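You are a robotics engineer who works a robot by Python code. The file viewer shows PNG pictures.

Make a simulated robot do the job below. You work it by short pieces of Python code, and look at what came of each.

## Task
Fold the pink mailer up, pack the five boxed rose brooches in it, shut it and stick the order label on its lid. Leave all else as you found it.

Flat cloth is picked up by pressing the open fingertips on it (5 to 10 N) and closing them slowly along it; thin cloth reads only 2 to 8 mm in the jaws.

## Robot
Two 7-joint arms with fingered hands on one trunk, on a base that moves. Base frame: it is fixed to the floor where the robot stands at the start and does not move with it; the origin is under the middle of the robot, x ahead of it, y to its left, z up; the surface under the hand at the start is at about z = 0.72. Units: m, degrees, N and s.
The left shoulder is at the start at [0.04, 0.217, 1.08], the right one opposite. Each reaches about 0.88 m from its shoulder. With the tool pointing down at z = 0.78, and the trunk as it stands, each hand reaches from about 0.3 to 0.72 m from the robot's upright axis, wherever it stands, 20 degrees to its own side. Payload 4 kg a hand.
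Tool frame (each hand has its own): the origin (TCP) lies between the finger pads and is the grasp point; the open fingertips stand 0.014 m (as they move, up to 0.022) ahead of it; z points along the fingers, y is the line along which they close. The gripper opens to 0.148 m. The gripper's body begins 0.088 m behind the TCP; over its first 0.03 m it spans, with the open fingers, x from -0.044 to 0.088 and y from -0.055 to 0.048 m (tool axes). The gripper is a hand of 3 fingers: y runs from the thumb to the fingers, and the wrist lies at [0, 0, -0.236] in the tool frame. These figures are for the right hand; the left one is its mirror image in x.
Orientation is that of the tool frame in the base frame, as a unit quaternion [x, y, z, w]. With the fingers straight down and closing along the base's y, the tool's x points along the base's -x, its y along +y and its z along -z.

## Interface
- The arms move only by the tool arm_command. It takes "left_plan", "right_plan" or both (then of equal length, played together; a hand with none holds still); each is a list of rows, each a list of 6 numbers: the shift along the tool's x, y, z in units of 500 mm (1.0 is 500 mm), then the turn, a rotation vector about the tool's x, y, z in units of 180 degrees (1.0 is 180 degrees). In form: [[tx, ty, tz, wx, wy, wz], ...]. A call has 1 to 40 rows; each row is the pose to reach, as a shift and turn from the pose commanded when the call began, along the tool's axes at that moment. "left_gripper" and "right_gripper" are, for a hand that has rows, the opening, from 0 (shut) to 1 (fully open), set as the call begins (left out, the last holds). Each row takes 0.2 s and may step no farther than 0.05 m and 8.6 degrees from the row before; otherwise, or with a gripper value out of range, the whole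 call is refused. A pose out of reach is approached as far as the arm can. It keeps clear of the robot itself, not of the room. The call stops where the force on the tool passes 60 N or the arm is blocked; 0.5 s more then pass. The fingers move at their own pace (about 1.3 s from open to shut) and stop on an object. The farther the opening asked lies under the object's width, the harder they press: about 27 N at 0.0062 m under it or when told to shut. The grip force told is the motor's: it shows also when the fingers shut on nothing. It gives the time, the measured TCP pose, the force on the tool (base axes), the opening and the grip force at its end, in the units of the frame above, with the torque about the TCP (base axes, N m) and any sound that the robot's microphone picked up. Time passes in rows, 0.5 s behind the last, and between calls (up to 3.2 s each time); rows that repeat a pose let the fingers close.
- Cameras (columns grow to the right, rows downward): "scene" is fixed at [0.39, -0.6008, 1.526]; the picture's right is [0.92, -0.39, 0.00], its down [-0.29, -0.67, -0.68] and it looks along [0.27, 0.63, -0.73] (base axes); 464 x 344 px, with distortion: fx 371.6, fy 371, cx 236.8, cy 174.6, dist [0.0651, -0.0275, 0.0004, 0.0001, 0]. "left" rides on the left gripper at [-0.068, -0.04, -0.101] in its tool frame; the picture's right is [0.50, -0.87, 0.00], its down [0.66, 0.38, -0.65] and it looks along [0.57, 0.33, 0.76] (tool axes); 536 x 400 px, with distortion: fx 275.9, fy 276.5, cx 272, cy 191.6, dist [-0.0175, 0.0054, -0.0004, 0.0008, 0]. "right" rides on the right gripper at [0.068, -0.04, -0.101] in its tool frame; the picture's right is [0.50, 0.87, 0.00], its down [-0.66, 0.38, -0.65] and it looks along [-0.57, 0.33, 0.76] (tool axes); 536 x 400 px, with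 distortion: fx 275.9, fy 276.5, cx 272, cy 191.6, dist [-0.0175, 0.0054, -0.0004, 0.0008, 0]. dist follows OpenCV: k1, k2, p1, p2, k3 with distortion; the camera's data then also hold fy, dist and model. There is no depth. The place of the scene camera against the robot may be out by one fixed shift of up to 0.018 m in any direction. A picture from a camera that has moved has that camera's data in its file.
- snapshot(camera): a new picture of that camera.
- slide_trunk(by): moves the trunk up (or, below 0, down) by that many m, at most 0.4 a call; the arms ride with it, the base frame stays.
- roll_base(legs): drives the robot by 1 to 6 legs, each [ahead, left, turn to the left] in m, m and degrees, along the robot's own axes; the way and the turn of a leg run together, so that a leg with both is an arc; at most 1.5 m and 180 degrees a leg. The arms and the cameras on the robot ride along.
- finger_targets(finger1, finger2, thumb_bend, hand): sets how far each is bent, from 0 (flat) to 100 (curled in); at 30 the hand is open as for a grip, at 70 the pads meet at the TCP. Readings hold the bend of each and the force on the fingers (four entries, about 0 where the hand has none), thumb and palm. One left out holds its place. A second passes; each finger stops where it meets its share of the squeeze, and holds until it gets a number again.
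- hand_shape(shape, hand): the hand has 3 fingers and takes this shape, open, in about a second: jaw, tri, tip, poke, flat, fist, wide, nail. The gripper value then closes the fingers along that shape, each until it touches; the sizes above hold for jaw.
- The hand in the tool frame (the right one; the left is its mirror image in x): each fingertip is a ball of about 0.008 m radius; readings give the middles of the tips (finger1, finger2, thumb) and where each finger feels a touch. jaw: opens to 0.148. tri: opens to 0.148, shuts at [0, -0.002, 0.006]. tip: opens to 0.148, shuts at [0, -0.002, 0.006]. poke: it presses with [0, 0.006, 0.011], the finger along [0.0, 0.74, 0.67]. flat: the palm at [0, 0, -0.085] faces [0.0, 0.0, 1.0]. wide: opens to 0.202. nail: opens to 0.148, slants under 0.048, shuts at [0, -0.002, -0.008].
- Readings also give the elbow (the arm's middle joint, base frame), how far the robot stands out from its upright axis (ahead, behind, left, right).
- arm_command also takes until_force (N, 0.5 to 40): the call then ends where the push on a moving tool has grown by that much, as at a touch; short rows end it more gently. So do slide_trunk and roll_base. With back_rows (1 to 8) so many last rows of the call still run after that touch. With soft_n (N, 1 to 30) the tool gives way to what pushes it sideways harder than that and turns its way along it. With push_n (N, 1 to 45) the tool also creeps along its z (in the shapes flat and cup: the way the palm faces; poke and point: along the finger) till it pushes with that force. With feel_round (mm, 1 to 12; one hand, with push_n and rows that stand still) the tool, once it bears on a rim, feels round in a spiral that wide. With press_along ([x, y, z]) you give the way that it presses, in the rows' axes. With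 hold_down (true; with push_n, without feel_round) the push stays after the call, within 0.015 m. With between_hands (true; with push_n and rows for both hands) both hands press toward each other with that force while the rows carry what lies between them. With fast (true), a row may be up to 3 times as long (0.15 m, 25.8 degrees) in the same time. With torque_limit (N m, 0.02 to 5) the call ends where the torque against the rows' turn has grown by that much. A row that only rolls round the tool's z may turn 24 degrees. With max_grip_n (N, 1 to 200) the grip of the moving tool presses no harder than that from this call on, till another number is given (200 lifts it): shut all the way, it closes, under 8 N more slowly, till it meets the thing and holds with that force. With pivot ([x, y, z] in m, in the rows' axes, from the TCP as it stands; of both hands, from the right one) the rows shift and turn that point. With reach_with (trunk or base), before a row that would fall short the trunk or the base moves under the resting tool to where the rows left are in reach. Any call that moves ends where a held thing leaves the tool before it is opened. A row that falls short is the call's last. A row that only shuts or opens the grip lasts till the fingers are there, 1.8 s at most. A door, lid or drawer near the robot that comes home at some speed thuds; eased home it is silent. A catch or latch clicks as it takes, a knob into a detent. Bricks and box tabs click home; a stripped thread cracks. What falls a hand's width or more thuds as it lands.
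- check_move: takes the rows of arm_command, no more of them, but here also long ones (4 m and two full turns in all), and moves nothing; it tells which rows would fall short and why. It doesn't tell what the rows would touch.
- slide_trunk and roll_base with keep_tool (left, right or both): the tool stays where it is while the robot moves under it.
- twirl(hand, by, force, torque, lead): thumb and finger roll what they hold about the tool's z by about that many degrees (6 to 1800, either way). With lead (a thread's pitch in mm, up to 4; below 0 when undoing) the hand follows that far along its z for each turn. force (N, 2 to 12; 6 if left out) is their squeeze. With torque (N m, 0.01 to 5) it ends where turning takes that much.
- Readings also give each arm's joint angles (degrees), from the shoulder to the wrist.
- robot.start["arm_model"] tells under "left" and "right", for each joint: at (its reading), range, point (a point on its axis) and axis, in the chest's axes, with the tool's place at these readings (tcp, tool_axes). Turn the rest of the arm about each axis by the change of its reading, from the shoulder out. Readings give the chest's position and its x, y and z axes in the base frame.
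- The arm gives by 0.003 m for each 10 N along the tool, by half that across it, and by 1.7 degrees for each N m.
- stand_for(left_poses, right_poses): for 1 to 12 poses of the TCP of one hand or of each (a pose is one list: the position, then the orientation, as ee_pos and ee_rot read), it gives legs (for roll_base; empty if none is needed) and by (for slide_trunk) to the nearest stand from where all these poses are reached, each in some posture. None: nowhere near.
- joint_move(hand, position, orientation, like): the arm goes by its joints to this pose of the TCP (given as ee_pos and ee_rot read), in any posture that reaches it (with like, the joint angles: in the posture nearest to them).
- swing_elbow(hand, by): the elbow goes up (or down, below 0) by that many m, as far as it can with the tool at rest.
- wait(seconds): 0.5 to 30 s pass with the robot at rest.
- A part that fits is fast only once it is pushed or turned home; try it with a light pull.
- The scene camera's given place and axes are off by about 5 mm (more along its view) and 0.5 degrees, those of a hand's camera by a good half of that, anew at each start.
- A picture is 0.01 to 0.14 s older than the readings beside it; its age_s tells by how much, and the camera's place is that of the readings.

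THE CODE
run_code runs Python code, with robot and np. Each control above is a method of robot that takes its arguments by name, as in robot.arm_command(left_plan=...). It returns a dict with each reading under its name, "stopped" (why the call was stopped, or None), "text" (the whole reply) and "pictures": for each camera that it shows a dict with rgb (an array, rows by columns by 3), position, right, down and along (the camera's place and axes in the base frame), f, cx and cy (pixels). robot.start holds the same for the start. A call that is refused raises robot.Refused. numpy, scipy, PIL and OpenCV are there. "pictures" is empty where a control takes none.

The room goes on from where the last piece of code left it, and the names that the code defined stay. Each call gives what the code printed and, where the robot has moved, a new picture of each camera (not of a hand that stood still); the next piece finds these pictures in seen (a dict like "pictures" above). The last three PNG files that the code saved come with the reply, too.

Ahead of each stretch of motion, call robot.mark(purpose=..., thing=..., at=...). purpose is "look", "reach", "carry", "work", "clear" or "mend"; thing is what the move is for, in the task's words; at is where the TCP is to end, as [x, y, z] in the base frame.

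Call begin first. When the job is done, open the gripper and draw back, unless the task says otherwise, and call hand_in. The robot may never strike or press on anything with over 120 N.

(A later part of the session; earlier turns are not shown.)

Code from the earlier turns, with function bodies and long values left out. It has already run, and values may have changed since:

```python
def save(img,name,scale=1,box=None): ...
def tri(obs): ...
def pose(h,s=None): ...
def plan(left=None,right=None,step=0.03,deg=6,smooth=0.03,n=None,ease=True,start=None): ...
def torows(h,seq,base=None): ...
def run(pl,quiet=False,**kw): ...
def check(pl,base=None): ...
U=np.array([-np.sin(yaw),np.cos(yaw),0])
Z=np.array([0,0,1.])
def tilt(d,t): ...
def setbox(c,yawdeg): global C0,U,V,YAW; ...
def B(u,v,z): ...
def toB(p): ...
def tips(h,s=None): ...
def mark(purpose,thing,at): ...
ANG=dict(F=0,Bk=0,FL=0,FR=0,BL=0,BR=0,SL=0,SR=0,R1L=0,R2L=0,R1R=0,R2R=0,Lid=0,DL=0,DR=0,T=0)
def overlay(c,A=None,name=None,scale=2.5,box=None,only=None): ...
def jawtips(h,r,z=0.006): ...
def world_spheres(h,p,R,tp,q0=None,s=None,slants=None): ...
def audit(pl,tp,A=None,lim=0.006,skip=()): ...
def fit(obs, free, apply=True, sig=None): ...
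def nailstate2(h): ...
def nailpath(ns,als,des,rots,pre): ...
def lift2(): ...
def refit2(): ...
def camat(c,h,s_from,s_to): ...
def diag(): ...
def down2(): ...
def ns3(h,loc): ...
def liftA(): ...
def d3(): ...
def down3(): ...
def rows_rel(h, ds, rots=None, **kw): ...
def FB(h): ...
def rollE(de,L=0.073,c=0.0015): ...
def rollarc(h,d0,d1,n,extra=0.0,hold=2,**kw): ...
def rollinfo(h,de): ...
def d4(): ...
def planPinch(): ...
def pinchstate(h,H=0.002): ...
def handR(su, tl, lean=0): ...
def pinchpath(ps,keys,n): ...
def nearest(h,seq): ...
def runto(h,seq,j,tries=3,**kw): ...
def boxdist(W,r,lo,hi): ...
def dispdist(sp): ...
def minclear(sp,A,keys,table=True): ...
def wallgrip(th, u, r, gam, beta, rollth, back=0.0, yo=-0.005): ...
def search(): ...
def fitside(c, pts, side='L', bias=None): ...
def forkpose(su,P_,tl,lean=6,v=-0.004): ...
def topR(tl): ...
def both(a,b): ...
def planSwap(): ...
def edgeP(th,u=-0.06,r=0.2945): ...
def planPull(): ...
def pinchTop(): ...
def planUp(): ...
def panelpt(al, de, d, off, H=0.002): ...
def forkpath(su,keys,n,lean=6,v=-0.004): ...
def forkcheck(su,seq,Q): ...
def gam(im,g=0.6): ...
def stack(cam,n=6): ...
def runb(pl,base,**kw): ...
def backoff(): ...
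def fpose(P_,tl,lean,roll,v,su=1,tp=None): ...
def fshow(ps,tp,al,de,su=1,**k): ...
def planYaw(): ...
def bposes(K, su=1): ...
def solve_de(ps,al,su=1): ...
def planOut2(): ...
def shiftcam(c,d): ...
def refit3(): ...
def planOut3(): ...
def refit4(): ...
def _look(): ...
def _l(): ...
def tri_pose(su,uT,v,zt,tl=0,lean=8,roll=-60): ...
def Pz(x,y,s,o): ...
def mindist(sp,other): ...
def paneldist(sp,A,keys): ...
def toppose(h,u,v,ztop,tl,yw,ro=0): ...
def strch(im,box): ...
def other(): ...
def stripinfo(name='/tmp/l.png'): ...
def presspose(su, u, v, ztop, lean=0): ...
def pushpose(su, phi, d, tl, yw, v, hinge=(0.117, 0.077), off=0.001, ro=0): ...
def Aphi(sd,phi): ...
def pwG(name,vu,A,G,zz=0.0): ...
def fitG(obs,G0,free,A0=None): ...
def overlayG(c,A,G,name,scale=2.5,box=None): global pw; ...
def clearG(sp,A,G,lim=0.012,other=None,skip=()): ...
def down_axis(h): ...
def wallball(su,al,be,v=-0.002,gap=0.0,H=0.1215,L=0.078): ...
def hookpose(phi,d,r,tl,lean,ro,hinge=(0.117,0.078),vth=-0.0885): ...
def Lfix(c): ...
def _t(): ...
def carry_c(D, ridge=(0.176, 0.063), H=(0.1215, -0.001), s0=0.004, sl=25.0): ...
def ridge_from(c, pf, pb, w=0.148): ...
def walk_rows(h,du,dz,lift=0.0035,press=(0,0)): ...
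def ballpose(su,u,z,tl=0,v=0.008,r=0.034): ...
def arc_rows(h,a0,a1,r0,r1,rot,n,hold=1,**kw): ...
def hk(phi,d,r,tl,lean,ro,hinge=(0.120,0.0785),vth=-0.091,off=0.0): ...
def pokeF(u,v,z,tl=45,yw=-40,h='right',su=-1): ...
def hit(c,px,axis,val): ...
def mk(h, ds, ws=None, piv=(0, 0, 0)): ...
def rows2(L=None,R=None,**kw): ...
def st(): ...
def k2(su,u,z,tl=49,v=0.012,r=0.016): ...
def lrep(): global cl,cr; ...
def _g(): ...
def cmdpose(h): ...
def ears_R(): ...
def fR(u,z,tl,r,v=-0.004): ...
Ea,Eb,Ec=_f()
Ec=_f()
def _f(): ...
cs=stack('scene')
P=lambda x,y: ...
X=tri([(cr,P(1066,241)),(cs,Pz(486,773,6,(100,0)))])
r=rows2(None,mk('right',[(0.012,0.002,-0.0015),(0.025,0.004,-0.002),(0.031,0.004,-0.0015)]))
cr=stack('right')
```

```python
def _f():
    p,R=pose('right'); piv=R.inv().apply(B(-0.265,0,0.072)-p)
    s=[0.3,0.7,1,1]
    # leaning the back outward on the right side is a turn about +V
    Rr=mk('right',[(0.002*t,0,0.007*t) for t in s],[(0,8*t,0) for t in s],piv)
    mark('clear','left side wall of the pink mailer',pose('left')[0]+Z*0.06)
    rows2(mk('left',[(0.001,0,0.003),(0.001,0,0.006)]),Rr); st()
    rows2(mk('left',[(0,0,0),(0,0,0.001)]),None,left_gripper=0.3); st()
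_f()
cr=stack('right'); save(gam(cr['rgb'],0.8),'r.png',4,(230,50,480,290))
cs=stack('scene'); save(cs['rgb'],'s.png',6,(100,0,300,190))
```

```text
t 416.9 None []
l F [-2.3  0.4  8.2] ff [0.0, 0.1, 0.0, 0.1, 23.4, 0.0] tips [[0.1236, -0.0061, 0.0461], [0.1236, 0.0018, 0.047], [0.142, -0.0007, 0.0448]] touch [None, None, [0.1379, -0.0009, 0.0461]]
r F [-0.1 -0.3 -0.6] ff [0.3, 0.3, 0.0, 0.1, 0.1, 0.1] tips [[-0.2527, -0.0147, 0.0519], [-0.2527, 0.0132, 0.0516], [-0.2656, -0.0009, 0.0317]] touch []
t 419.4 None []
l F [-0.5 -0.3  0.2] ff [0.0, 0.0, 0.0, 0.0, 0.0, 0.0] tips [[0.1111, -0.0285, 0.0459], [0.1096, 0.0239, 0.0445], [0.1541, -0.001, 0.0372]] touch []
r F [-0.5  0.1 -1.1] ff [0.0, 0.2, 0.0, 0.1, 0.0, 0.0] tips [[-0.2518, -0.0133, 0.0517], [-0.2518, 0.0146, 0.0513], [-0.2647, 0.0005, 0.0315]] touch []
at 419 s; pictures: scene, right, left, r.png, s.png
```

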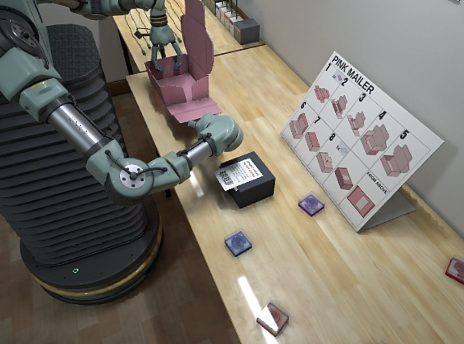

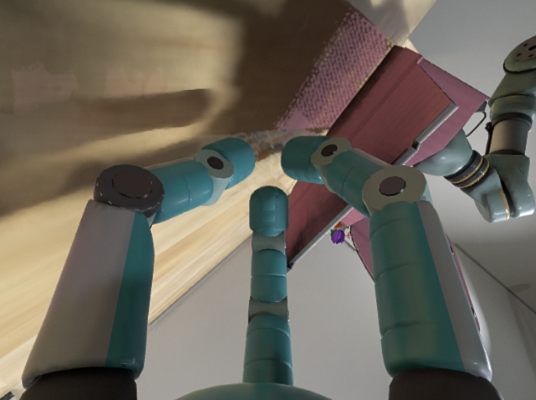

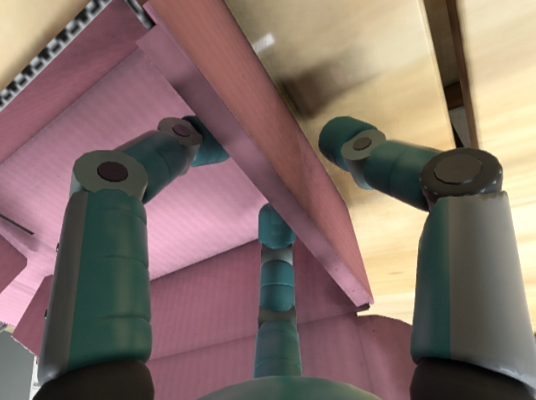

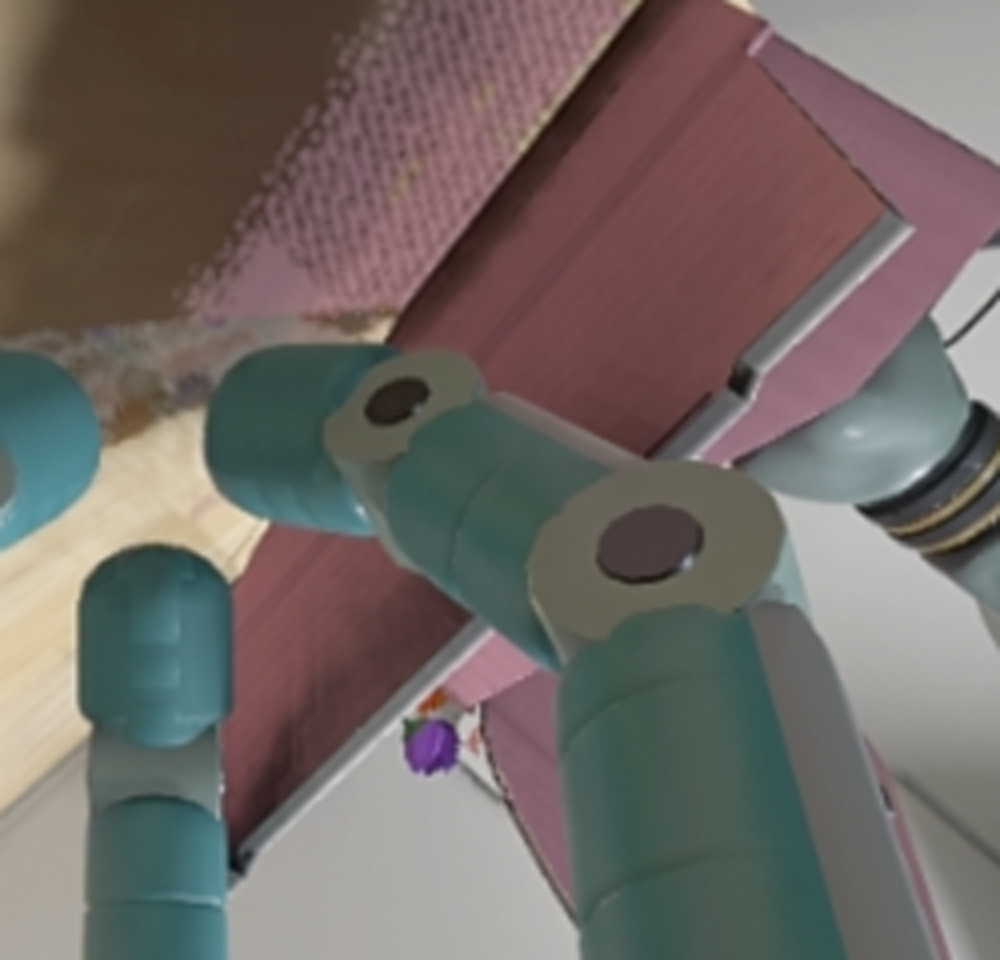

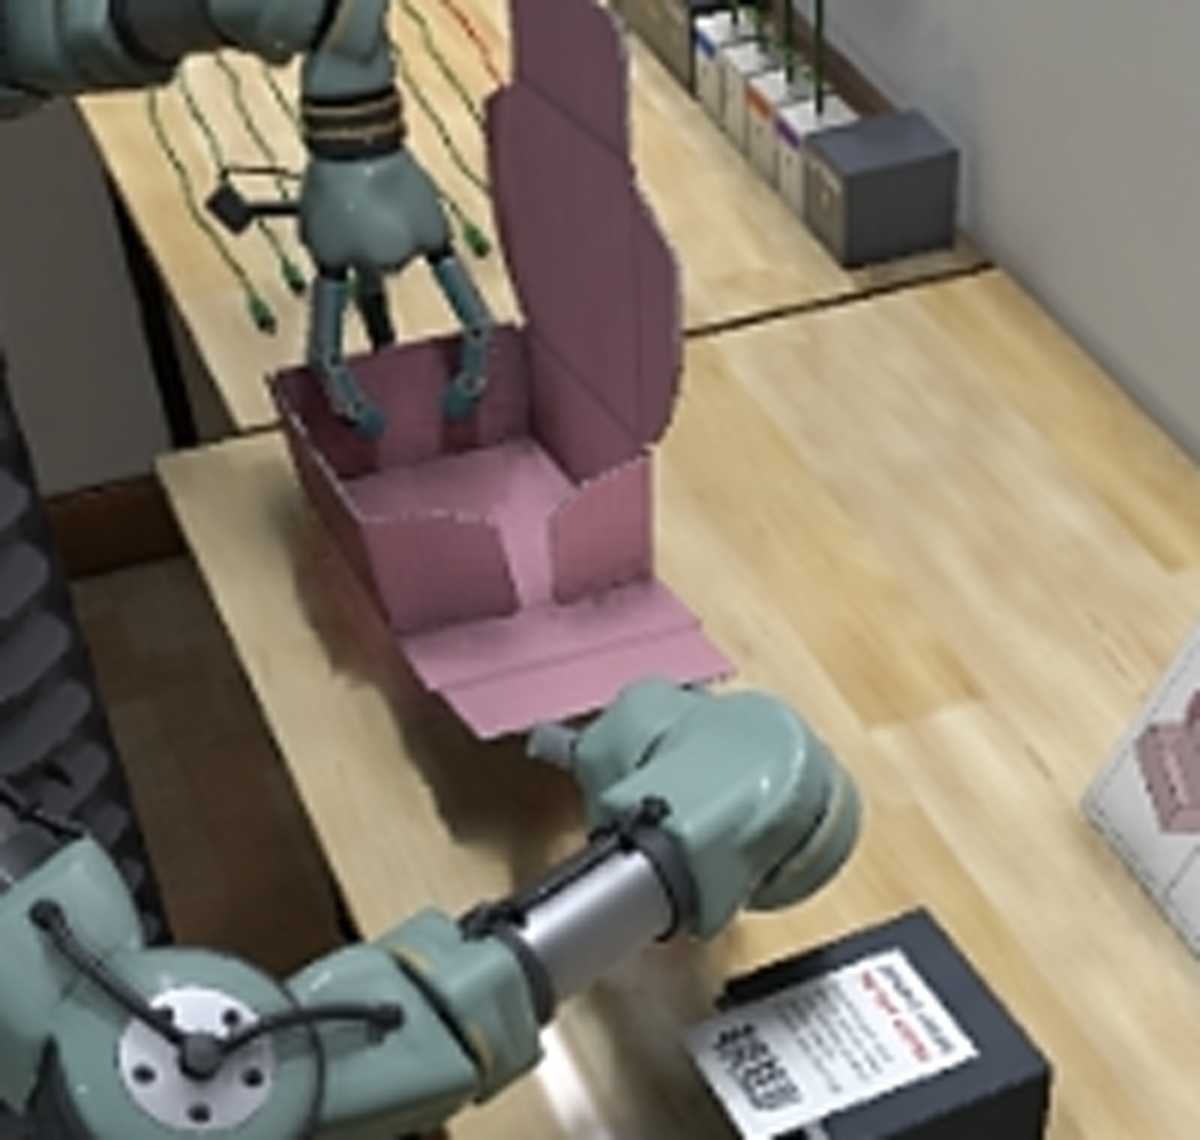

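```python
def edgeR(th,a):
    th,a=np.radians([th,a]); return np.array([0.1223-0.2428*np.cos(th)-0.1575*np.cos(a),0.2428*np.sin(th)+0.1575*np.sin(a)])
def _f():
    p,R=pose('left')
    p1=plan(left=[(p+R.apply([0,0,-0.062]),R)],step=0.025)
    R20=tilt(-U,20)
    p2=plan(left=[(B(0.085,0,0.115),tilt(-U,15)),(B(0.024,0,0.075),R20),(B(0.022,0,0.040),R20)],start={'left':p1['left'][-1]},step=0.03,smooth=0.025)
    down=[(B(0.021,0,z),R20) for z in (0.031,0.022,0.014,0.009,0.009)]
    check({'left':p1['left']+p2['left']+down})
    r=run(p1,quiet=True)
    if r['stopped']: return
    mark('work','base of the pink mailer, held down',down[-1][0])
    n=len(p2['left']); e0=edgeR(11.5,11.5)
    ds=[(0,0,0)]*n+[(lambda d:(d[0],0,d[1]))(edgeR(th,a)-e0) for th,a in ((9.5,14.7),(5,22.5),(0.5,31),(0,35),(0,35))]
    print(np.round(ds[n:],4))
    rows2(torows('left',p2['left']+down),mk('right',ds),left_gripper=0.0)
_f(); st()
cr=stack('right'); save(gam(cr['rgb'],0.8),'r.png',2.5)
cs=stack('scene'); overlay(cs,dict(ANG,SR=35),'s.png',6,(100,0,300,190))
cl=Lfix(stack('left')); overlay(cl,dict(ANG,SR=35),'a.png',2.5,None,['base','SR','R1R','R2R','F','Bk','FR','BR'])
```

```text
every row is in reach
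left fingertips at the last pose, as now bent (base frame): [[0.621, 0.555, 0.73], [0.673, 0.556, 0.73], [0.646, 0.598, 0.715]]
[[0.0004 0.     0.0002]
 [0.0049 0.     0.0016]
 [0.0145 0.     0.0034]
 [0.0204 0.     0.0105]
 [0.0204 0.     0.0105]]
t 423.3 None []
l F [ 4.4 -3.3 17.7] ff [0.0, 0.1, 0.0, 0.1, 0.0, 0.0] tips [[0.0156, -0.0052, 0.0122], [0.0155, 0.005, 0.0117], [0.0238, 0.0001, 0.0104]] touch []
r F [-1.5  1.2 -0.5] ff [0.8, 1.2, 0.0, 0.0, 0.1, 0.1] tips [[-0.2321, -0.0144, 0.061], [-0.2319, 0.0138, 0.0611], [-0.2449, -0.0003, 0.0413]] touch [[-0.234, -0.0286, 0.0819], [-0.2337, 0.0277, 0.082], None]
at 423 s; pictures: scene, right, left, r.png, s.png, a.png
```

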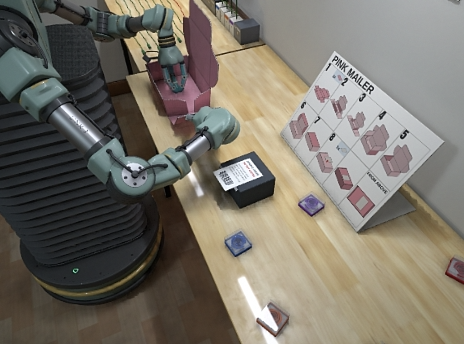

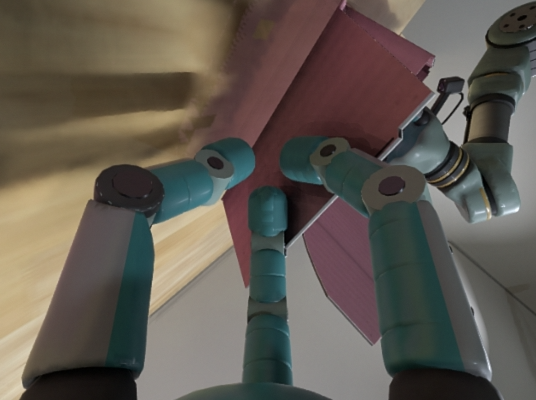

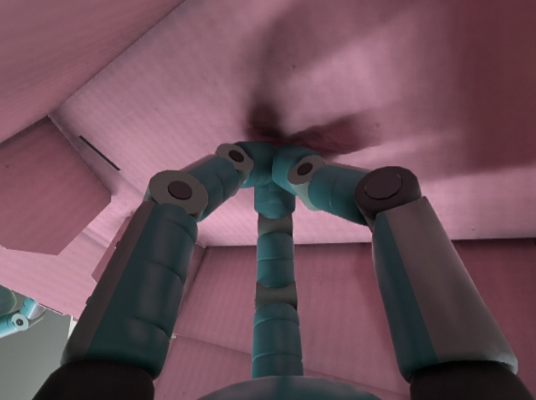

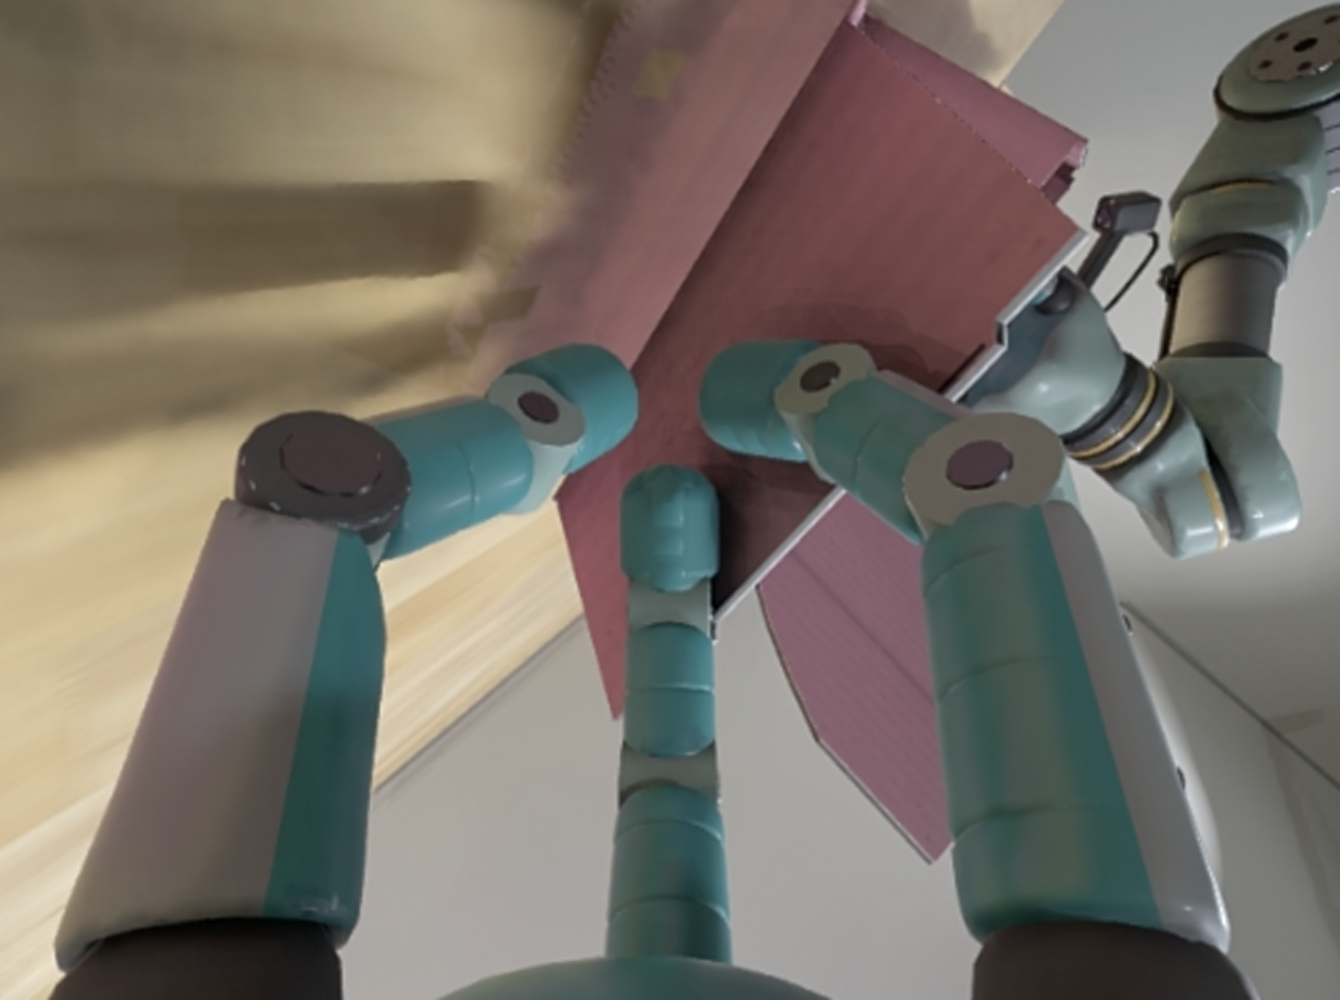

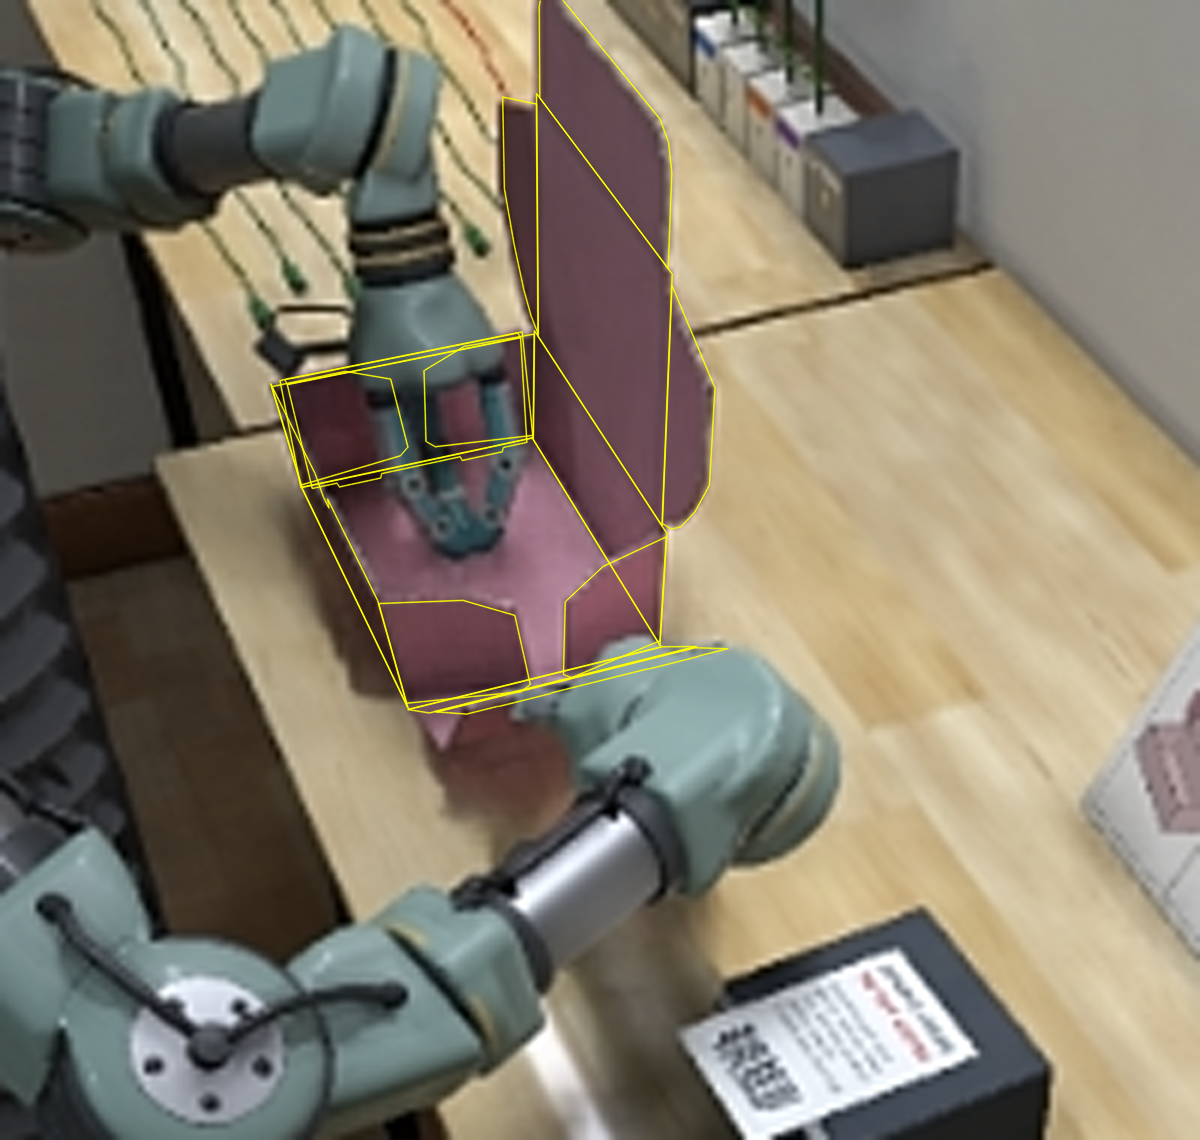

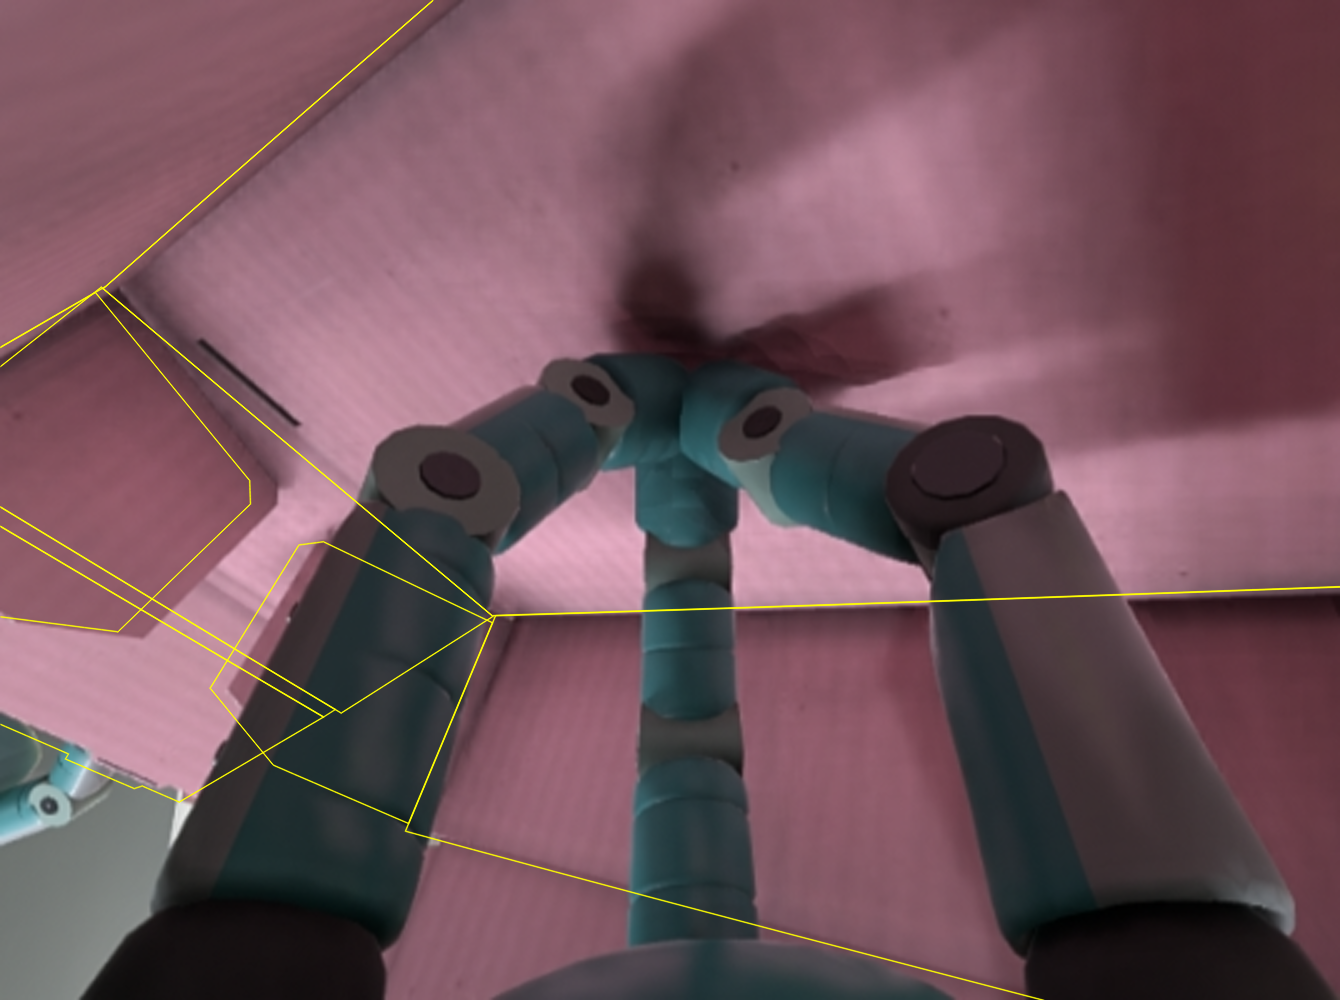

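```python
save(gam(cr['rgb'],0.6),'b.png',12,(315,0,395,60)); save(gam(cr['rgb'],0.6),'c.png',12,(200,170,280,230))
def _f():
    zz=-0.0018
    obs=[(cr,P(1081,229),'R2R',(-0.071,-0.275),zz),(cr,P(848,22),'R2R',(-0.074,-0.2015),zz),(cr,P(555,497),'R2R',(0.074,-0.2015),zz),(cr,P(615,718),'R2R',(0.071,-0.275),zz),
         (cs,Pz(443,749,6,(100,0)),'SR',(-0.077,-0.1955),0)]
    ANG.update(SR=15,R1R=20,R2R=20)
    fit(obs,['SR','R1R','R2R','x','y'],apply=False); fit(obs,['SR','R1R','R2R'],apply=False)
_f()
save(gam(cl['rgb'],0.7),'a.png',8,(0,170,160,340))
```

```text
fit [0.651 0.554] 0.6 {'SR': 17.8, 'R1R': 35.4, 'R2R': 0.2} res [-0.5  0.2  0.6 -1.  -0.2  1.7  0.3 -0.7  0.5 -0.6]
fit [0.6455 0.5495] 0.6 {'SR': 17.9, 'R1R': 58.1, 'R2R': -24.7} res [ 12.3 -15.2   8.5 -12.5   1.7  -0.8  -0.3  -1.   -0.7   0.5]
at 423 s; pictures: b.png, c.png, a.png
```

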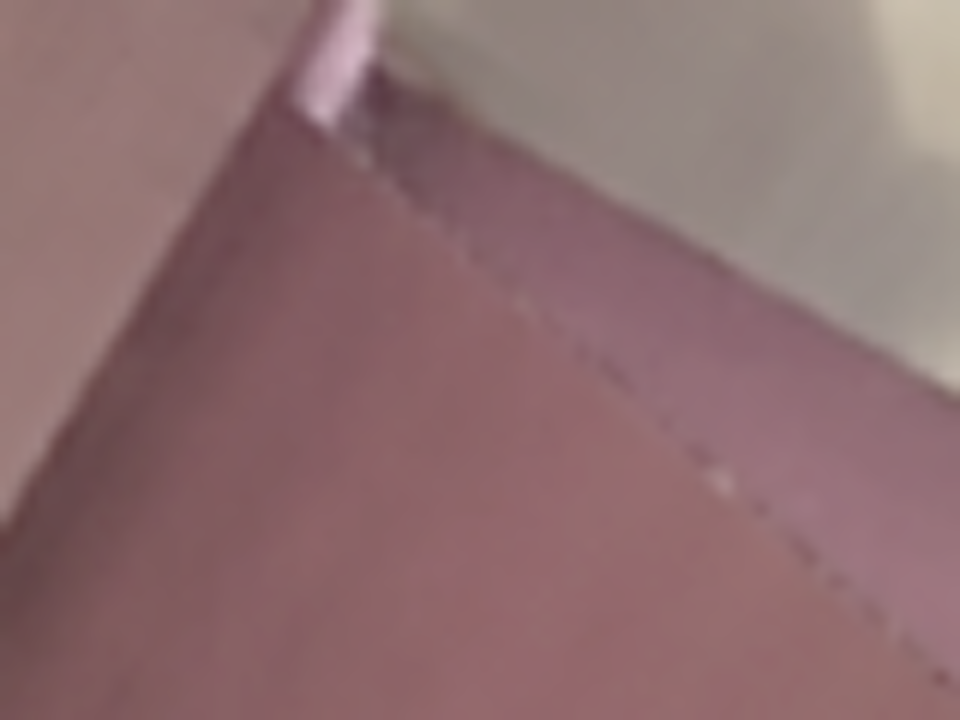

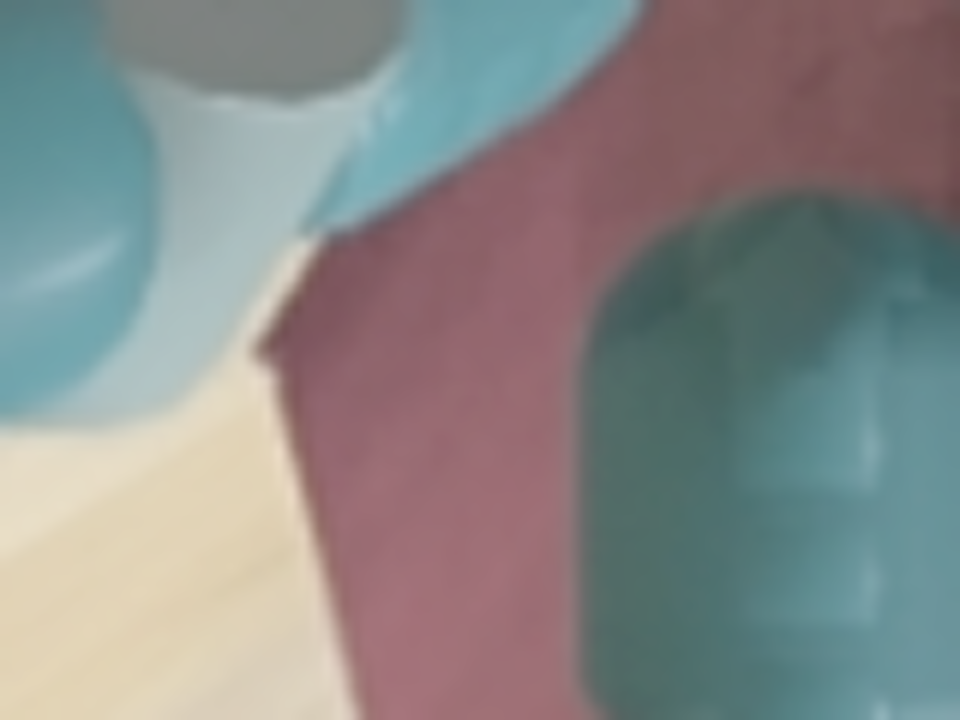

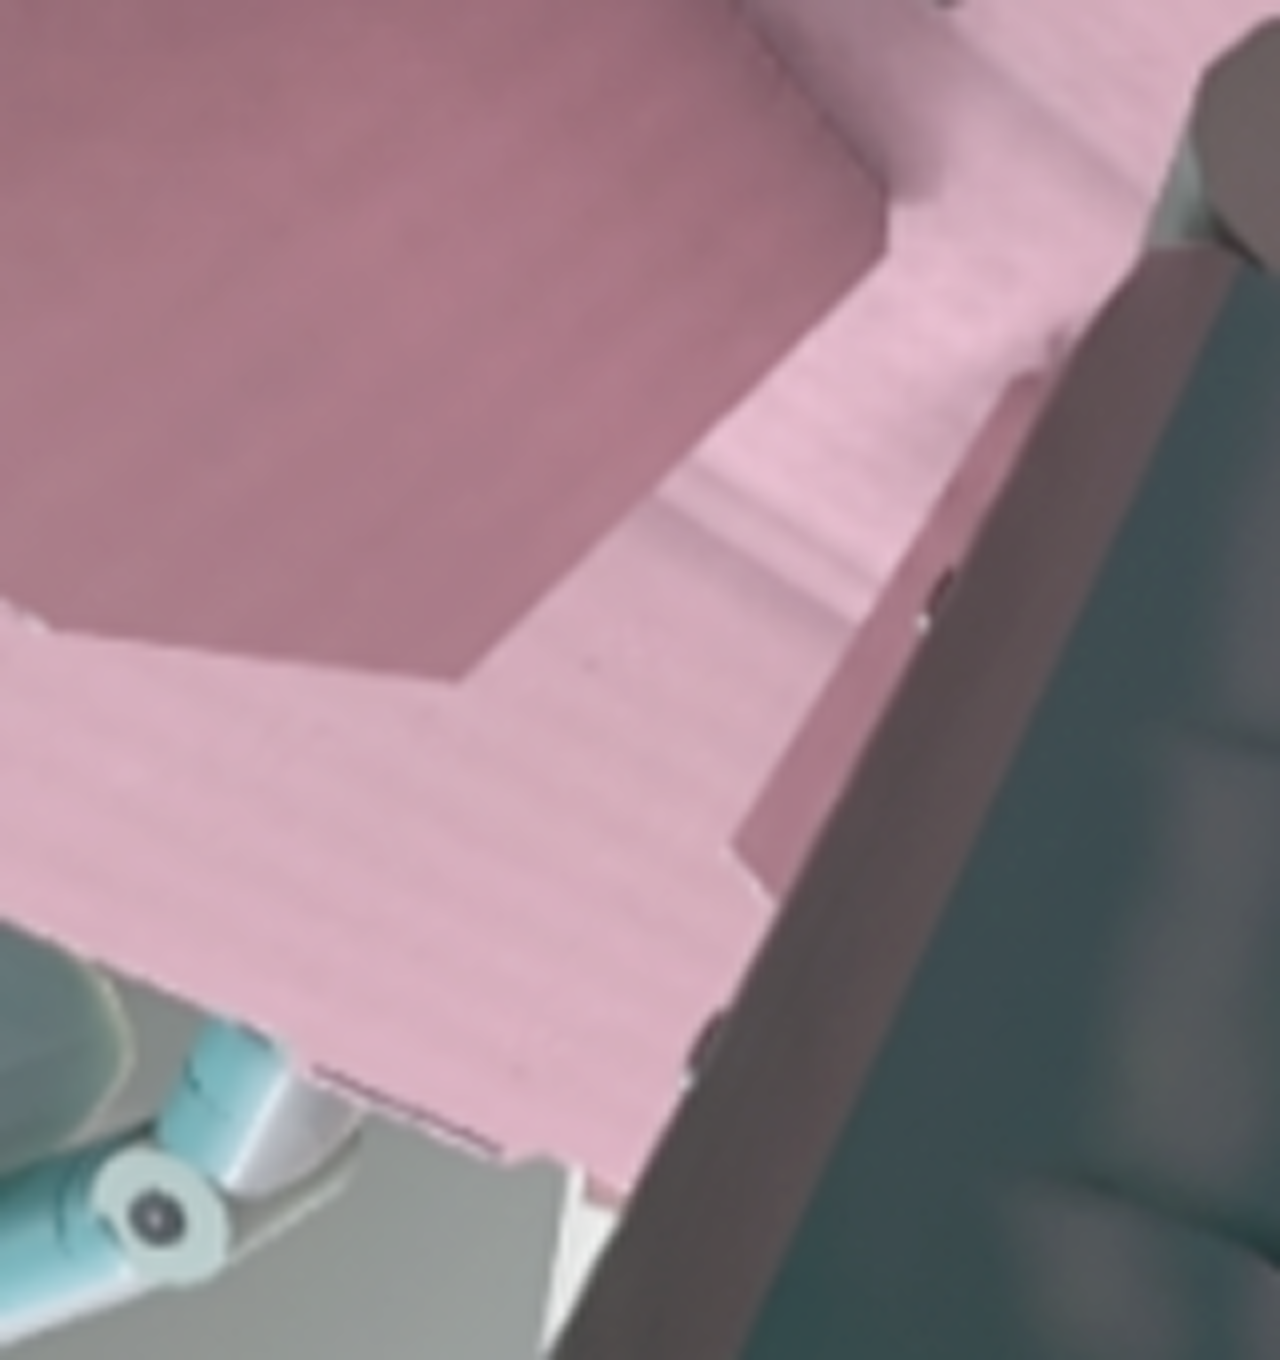

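```python
setbox((0.649,0.5535),0.6); ANG.update(SR=18,R1R=18,R2R=17)
def flapR(al,de,d,tl,r=0.016,off=0.0103,v=-0.003,H=0.0):
    c=panelpt(al,de,d,off,H); return fR(-c[0],c[1],tl,r,v)
print(toB(tips('right')).round(4),panelpt(18,35,0.05,0.0128,0.0))
def _f():
    K=[(23,35,0.050,58),(30,35,0.050,58),(38,35,0.050,57),(46,35,0.050,55),(54,35,0.050,52)]
    seq=[flapR(*k) for k in K]
    audit({'right':seq},{},lambda i:dict(ANG,SR=K[i][0]),0.004); check({'right':seq})
    mark('work','right side wall of the pink mailer',flapR(90,40,0.05,38)[0])
    return run({'right':seq},quiet=True)
r=_f(); st()
cr=stack('right'); overlay(dict(cr,rgb=gam(cr['rgb'],0.7)),dict(ANG,SR=54),'r.png',2.5,None,['SR','R1R','R2R'])
cs=stack('scene'); overlay(cs,dict(ANG,SR=54),'s.png',6,(100,0,300,190))
```

```text
[[-0.2361 -0.018   0.061 ]
 [-0.2359  0.0102  0.0611]
 [-0.2488 -0.0039  0.0413]] [0.237 0.058]
audit 5 rows:
  0 r: f2-tip:R2R=0 f1-tip:R2R=0
  1 r: f2-tip:R2R=0 f1-tip:R2R=0
  2 r: f2-tip:R2R=-0 f1-tip:R2R=0
  3 r: f2-tip:R2R=-0 f1-tip:R2R=-0
  4 r: f2-tip:R2R=-0 f1-tip:R2R=-0
every row is in reach
right fingertips at the last pose, as now bent (base frame): [[0.635, 0.374, 0.838], [0.662, 0.375, 0.838], [0.648, 0.36, 0.819]]
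t 424.8 None []
l F [ 4.9 -3.6 17.5] ff [0.0, 0.0, 0.1, 0.0, 0.0, 0.1] tips [[0.0117, -0.0086, 0.0122], [0.0115, 0.0016, 0.0117], [0.0199, -0.0033, 0.0104]] touch []
r F [-2.2  1.8 -1.2] ff [0.0, 0.1, 0.0, 0.0, 1.5, 0.0] tips [[-0.1799, -0.0185, 0.1175], [-0.1799, 0.011, 0.116], [-0.1951, -0.0036, 0.0972]] touch [None, None, [-0.1882, -0.0038, 0.0971]]
at 425 s; pictures: scene, right, r.png, s.png
```

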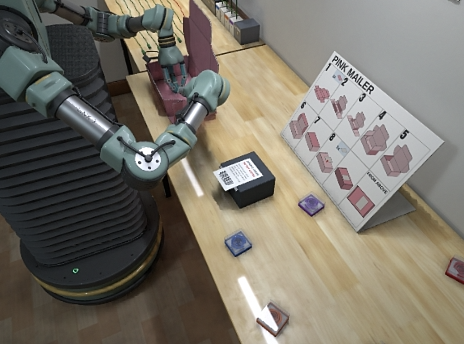

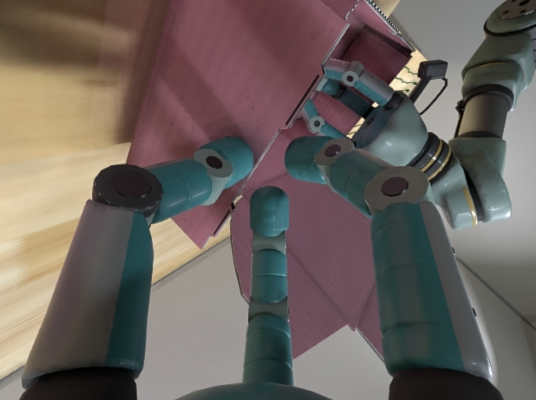

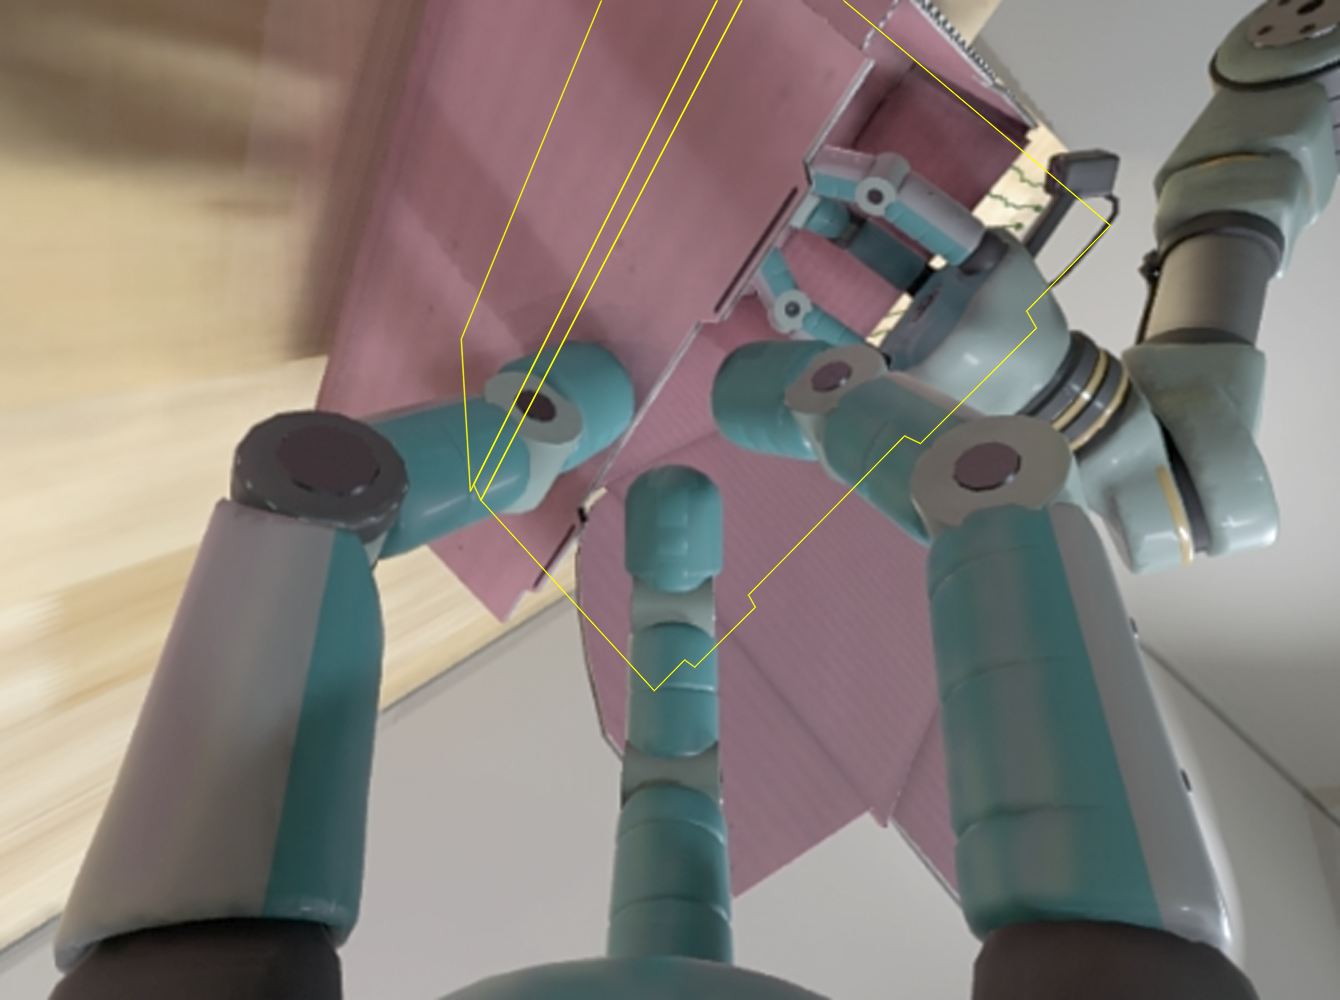

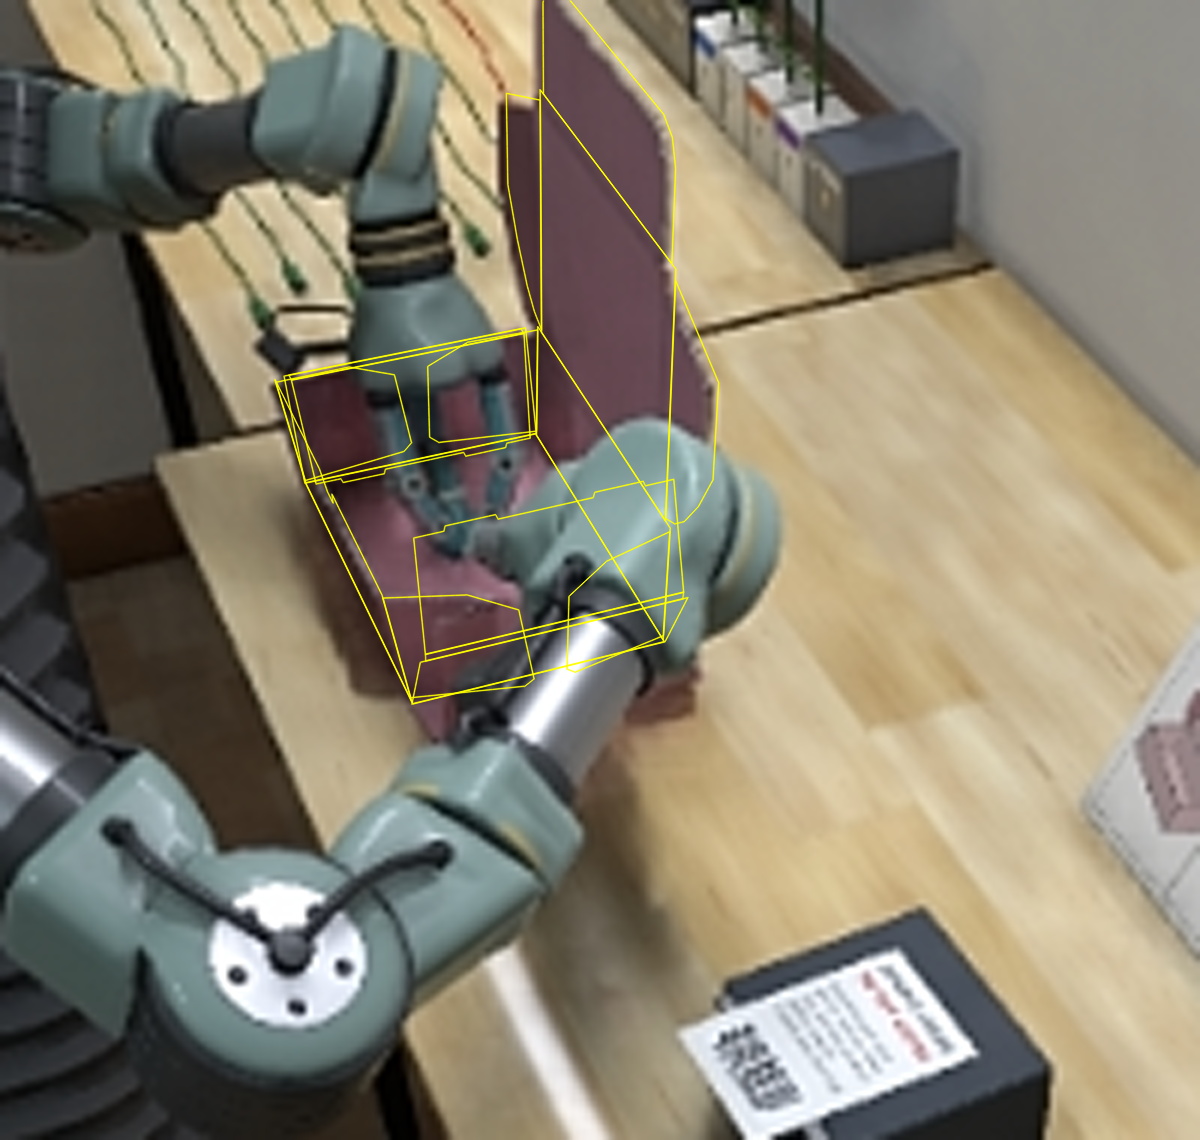

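```python
def _f():
    pl=plan(right=[fR(-0.215,0.116,52,0.016),fR(-0.262,0.098,50,0.016),fR(-0.277,0.066,50,0.016)],step=0.026,smooth=0.02)
    print([round(dispdist(world_spheres('right',*x,jawtips('right',0.016)))[0],3) for x in pl['right']]); check(pl)
    mark('mend','right side wall of the pink mailer',fR(-0.213,0.044,50,0.016)[0])
    return run(pl,quiet=True)
r=_f(); st()
cr=stack('right'); save(gam(cr['rgb'],0.7),'r.png',2.5)
cs=stack('scene'); overlay(cs,dict(ANG,SR=10),'s.png',6,(100,0,300,190))
cl=Lfix(stack('left')); save(gam(cl['rgb'],0.7),'a.png',5,(0,100,220,350))
```

```text
[np.float64(0.117), np.float64(0.106), np.float64(0.077), np.float64(0.053), np.float64(0.038)]
every row is in reach
right fingertips at the last pose, as now bent (base frame): [[0.633, 0.278, 0.789], [0.662, 0.278, 0.788], [0.648, 0.262, 0.769]]
t 426.4 None []
l F [ 2.6 -2.2 16.5] ff [0.0, 0.1, 0.1, 0.0, 0.0, 0.1] tips [[0.0117, -0.0086, 0.0122], [0.0115, 0.0016, 0.0117], [0.0199, -0.0033, 0.0104]] touch []
r F [-0.1 -0.9 -0.4] ff [0.0, 0.0, 0.0, 0.0, 0.0, 0.0] tips [[-0.2772, -0.0187, 0.0644], [-0.2763, 0.0095, 0.0646], [-0.2932, -0.0044, 0.0483]] touch []
at 426 s; pictures: scene, right, r.png, s.png, a.png
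```

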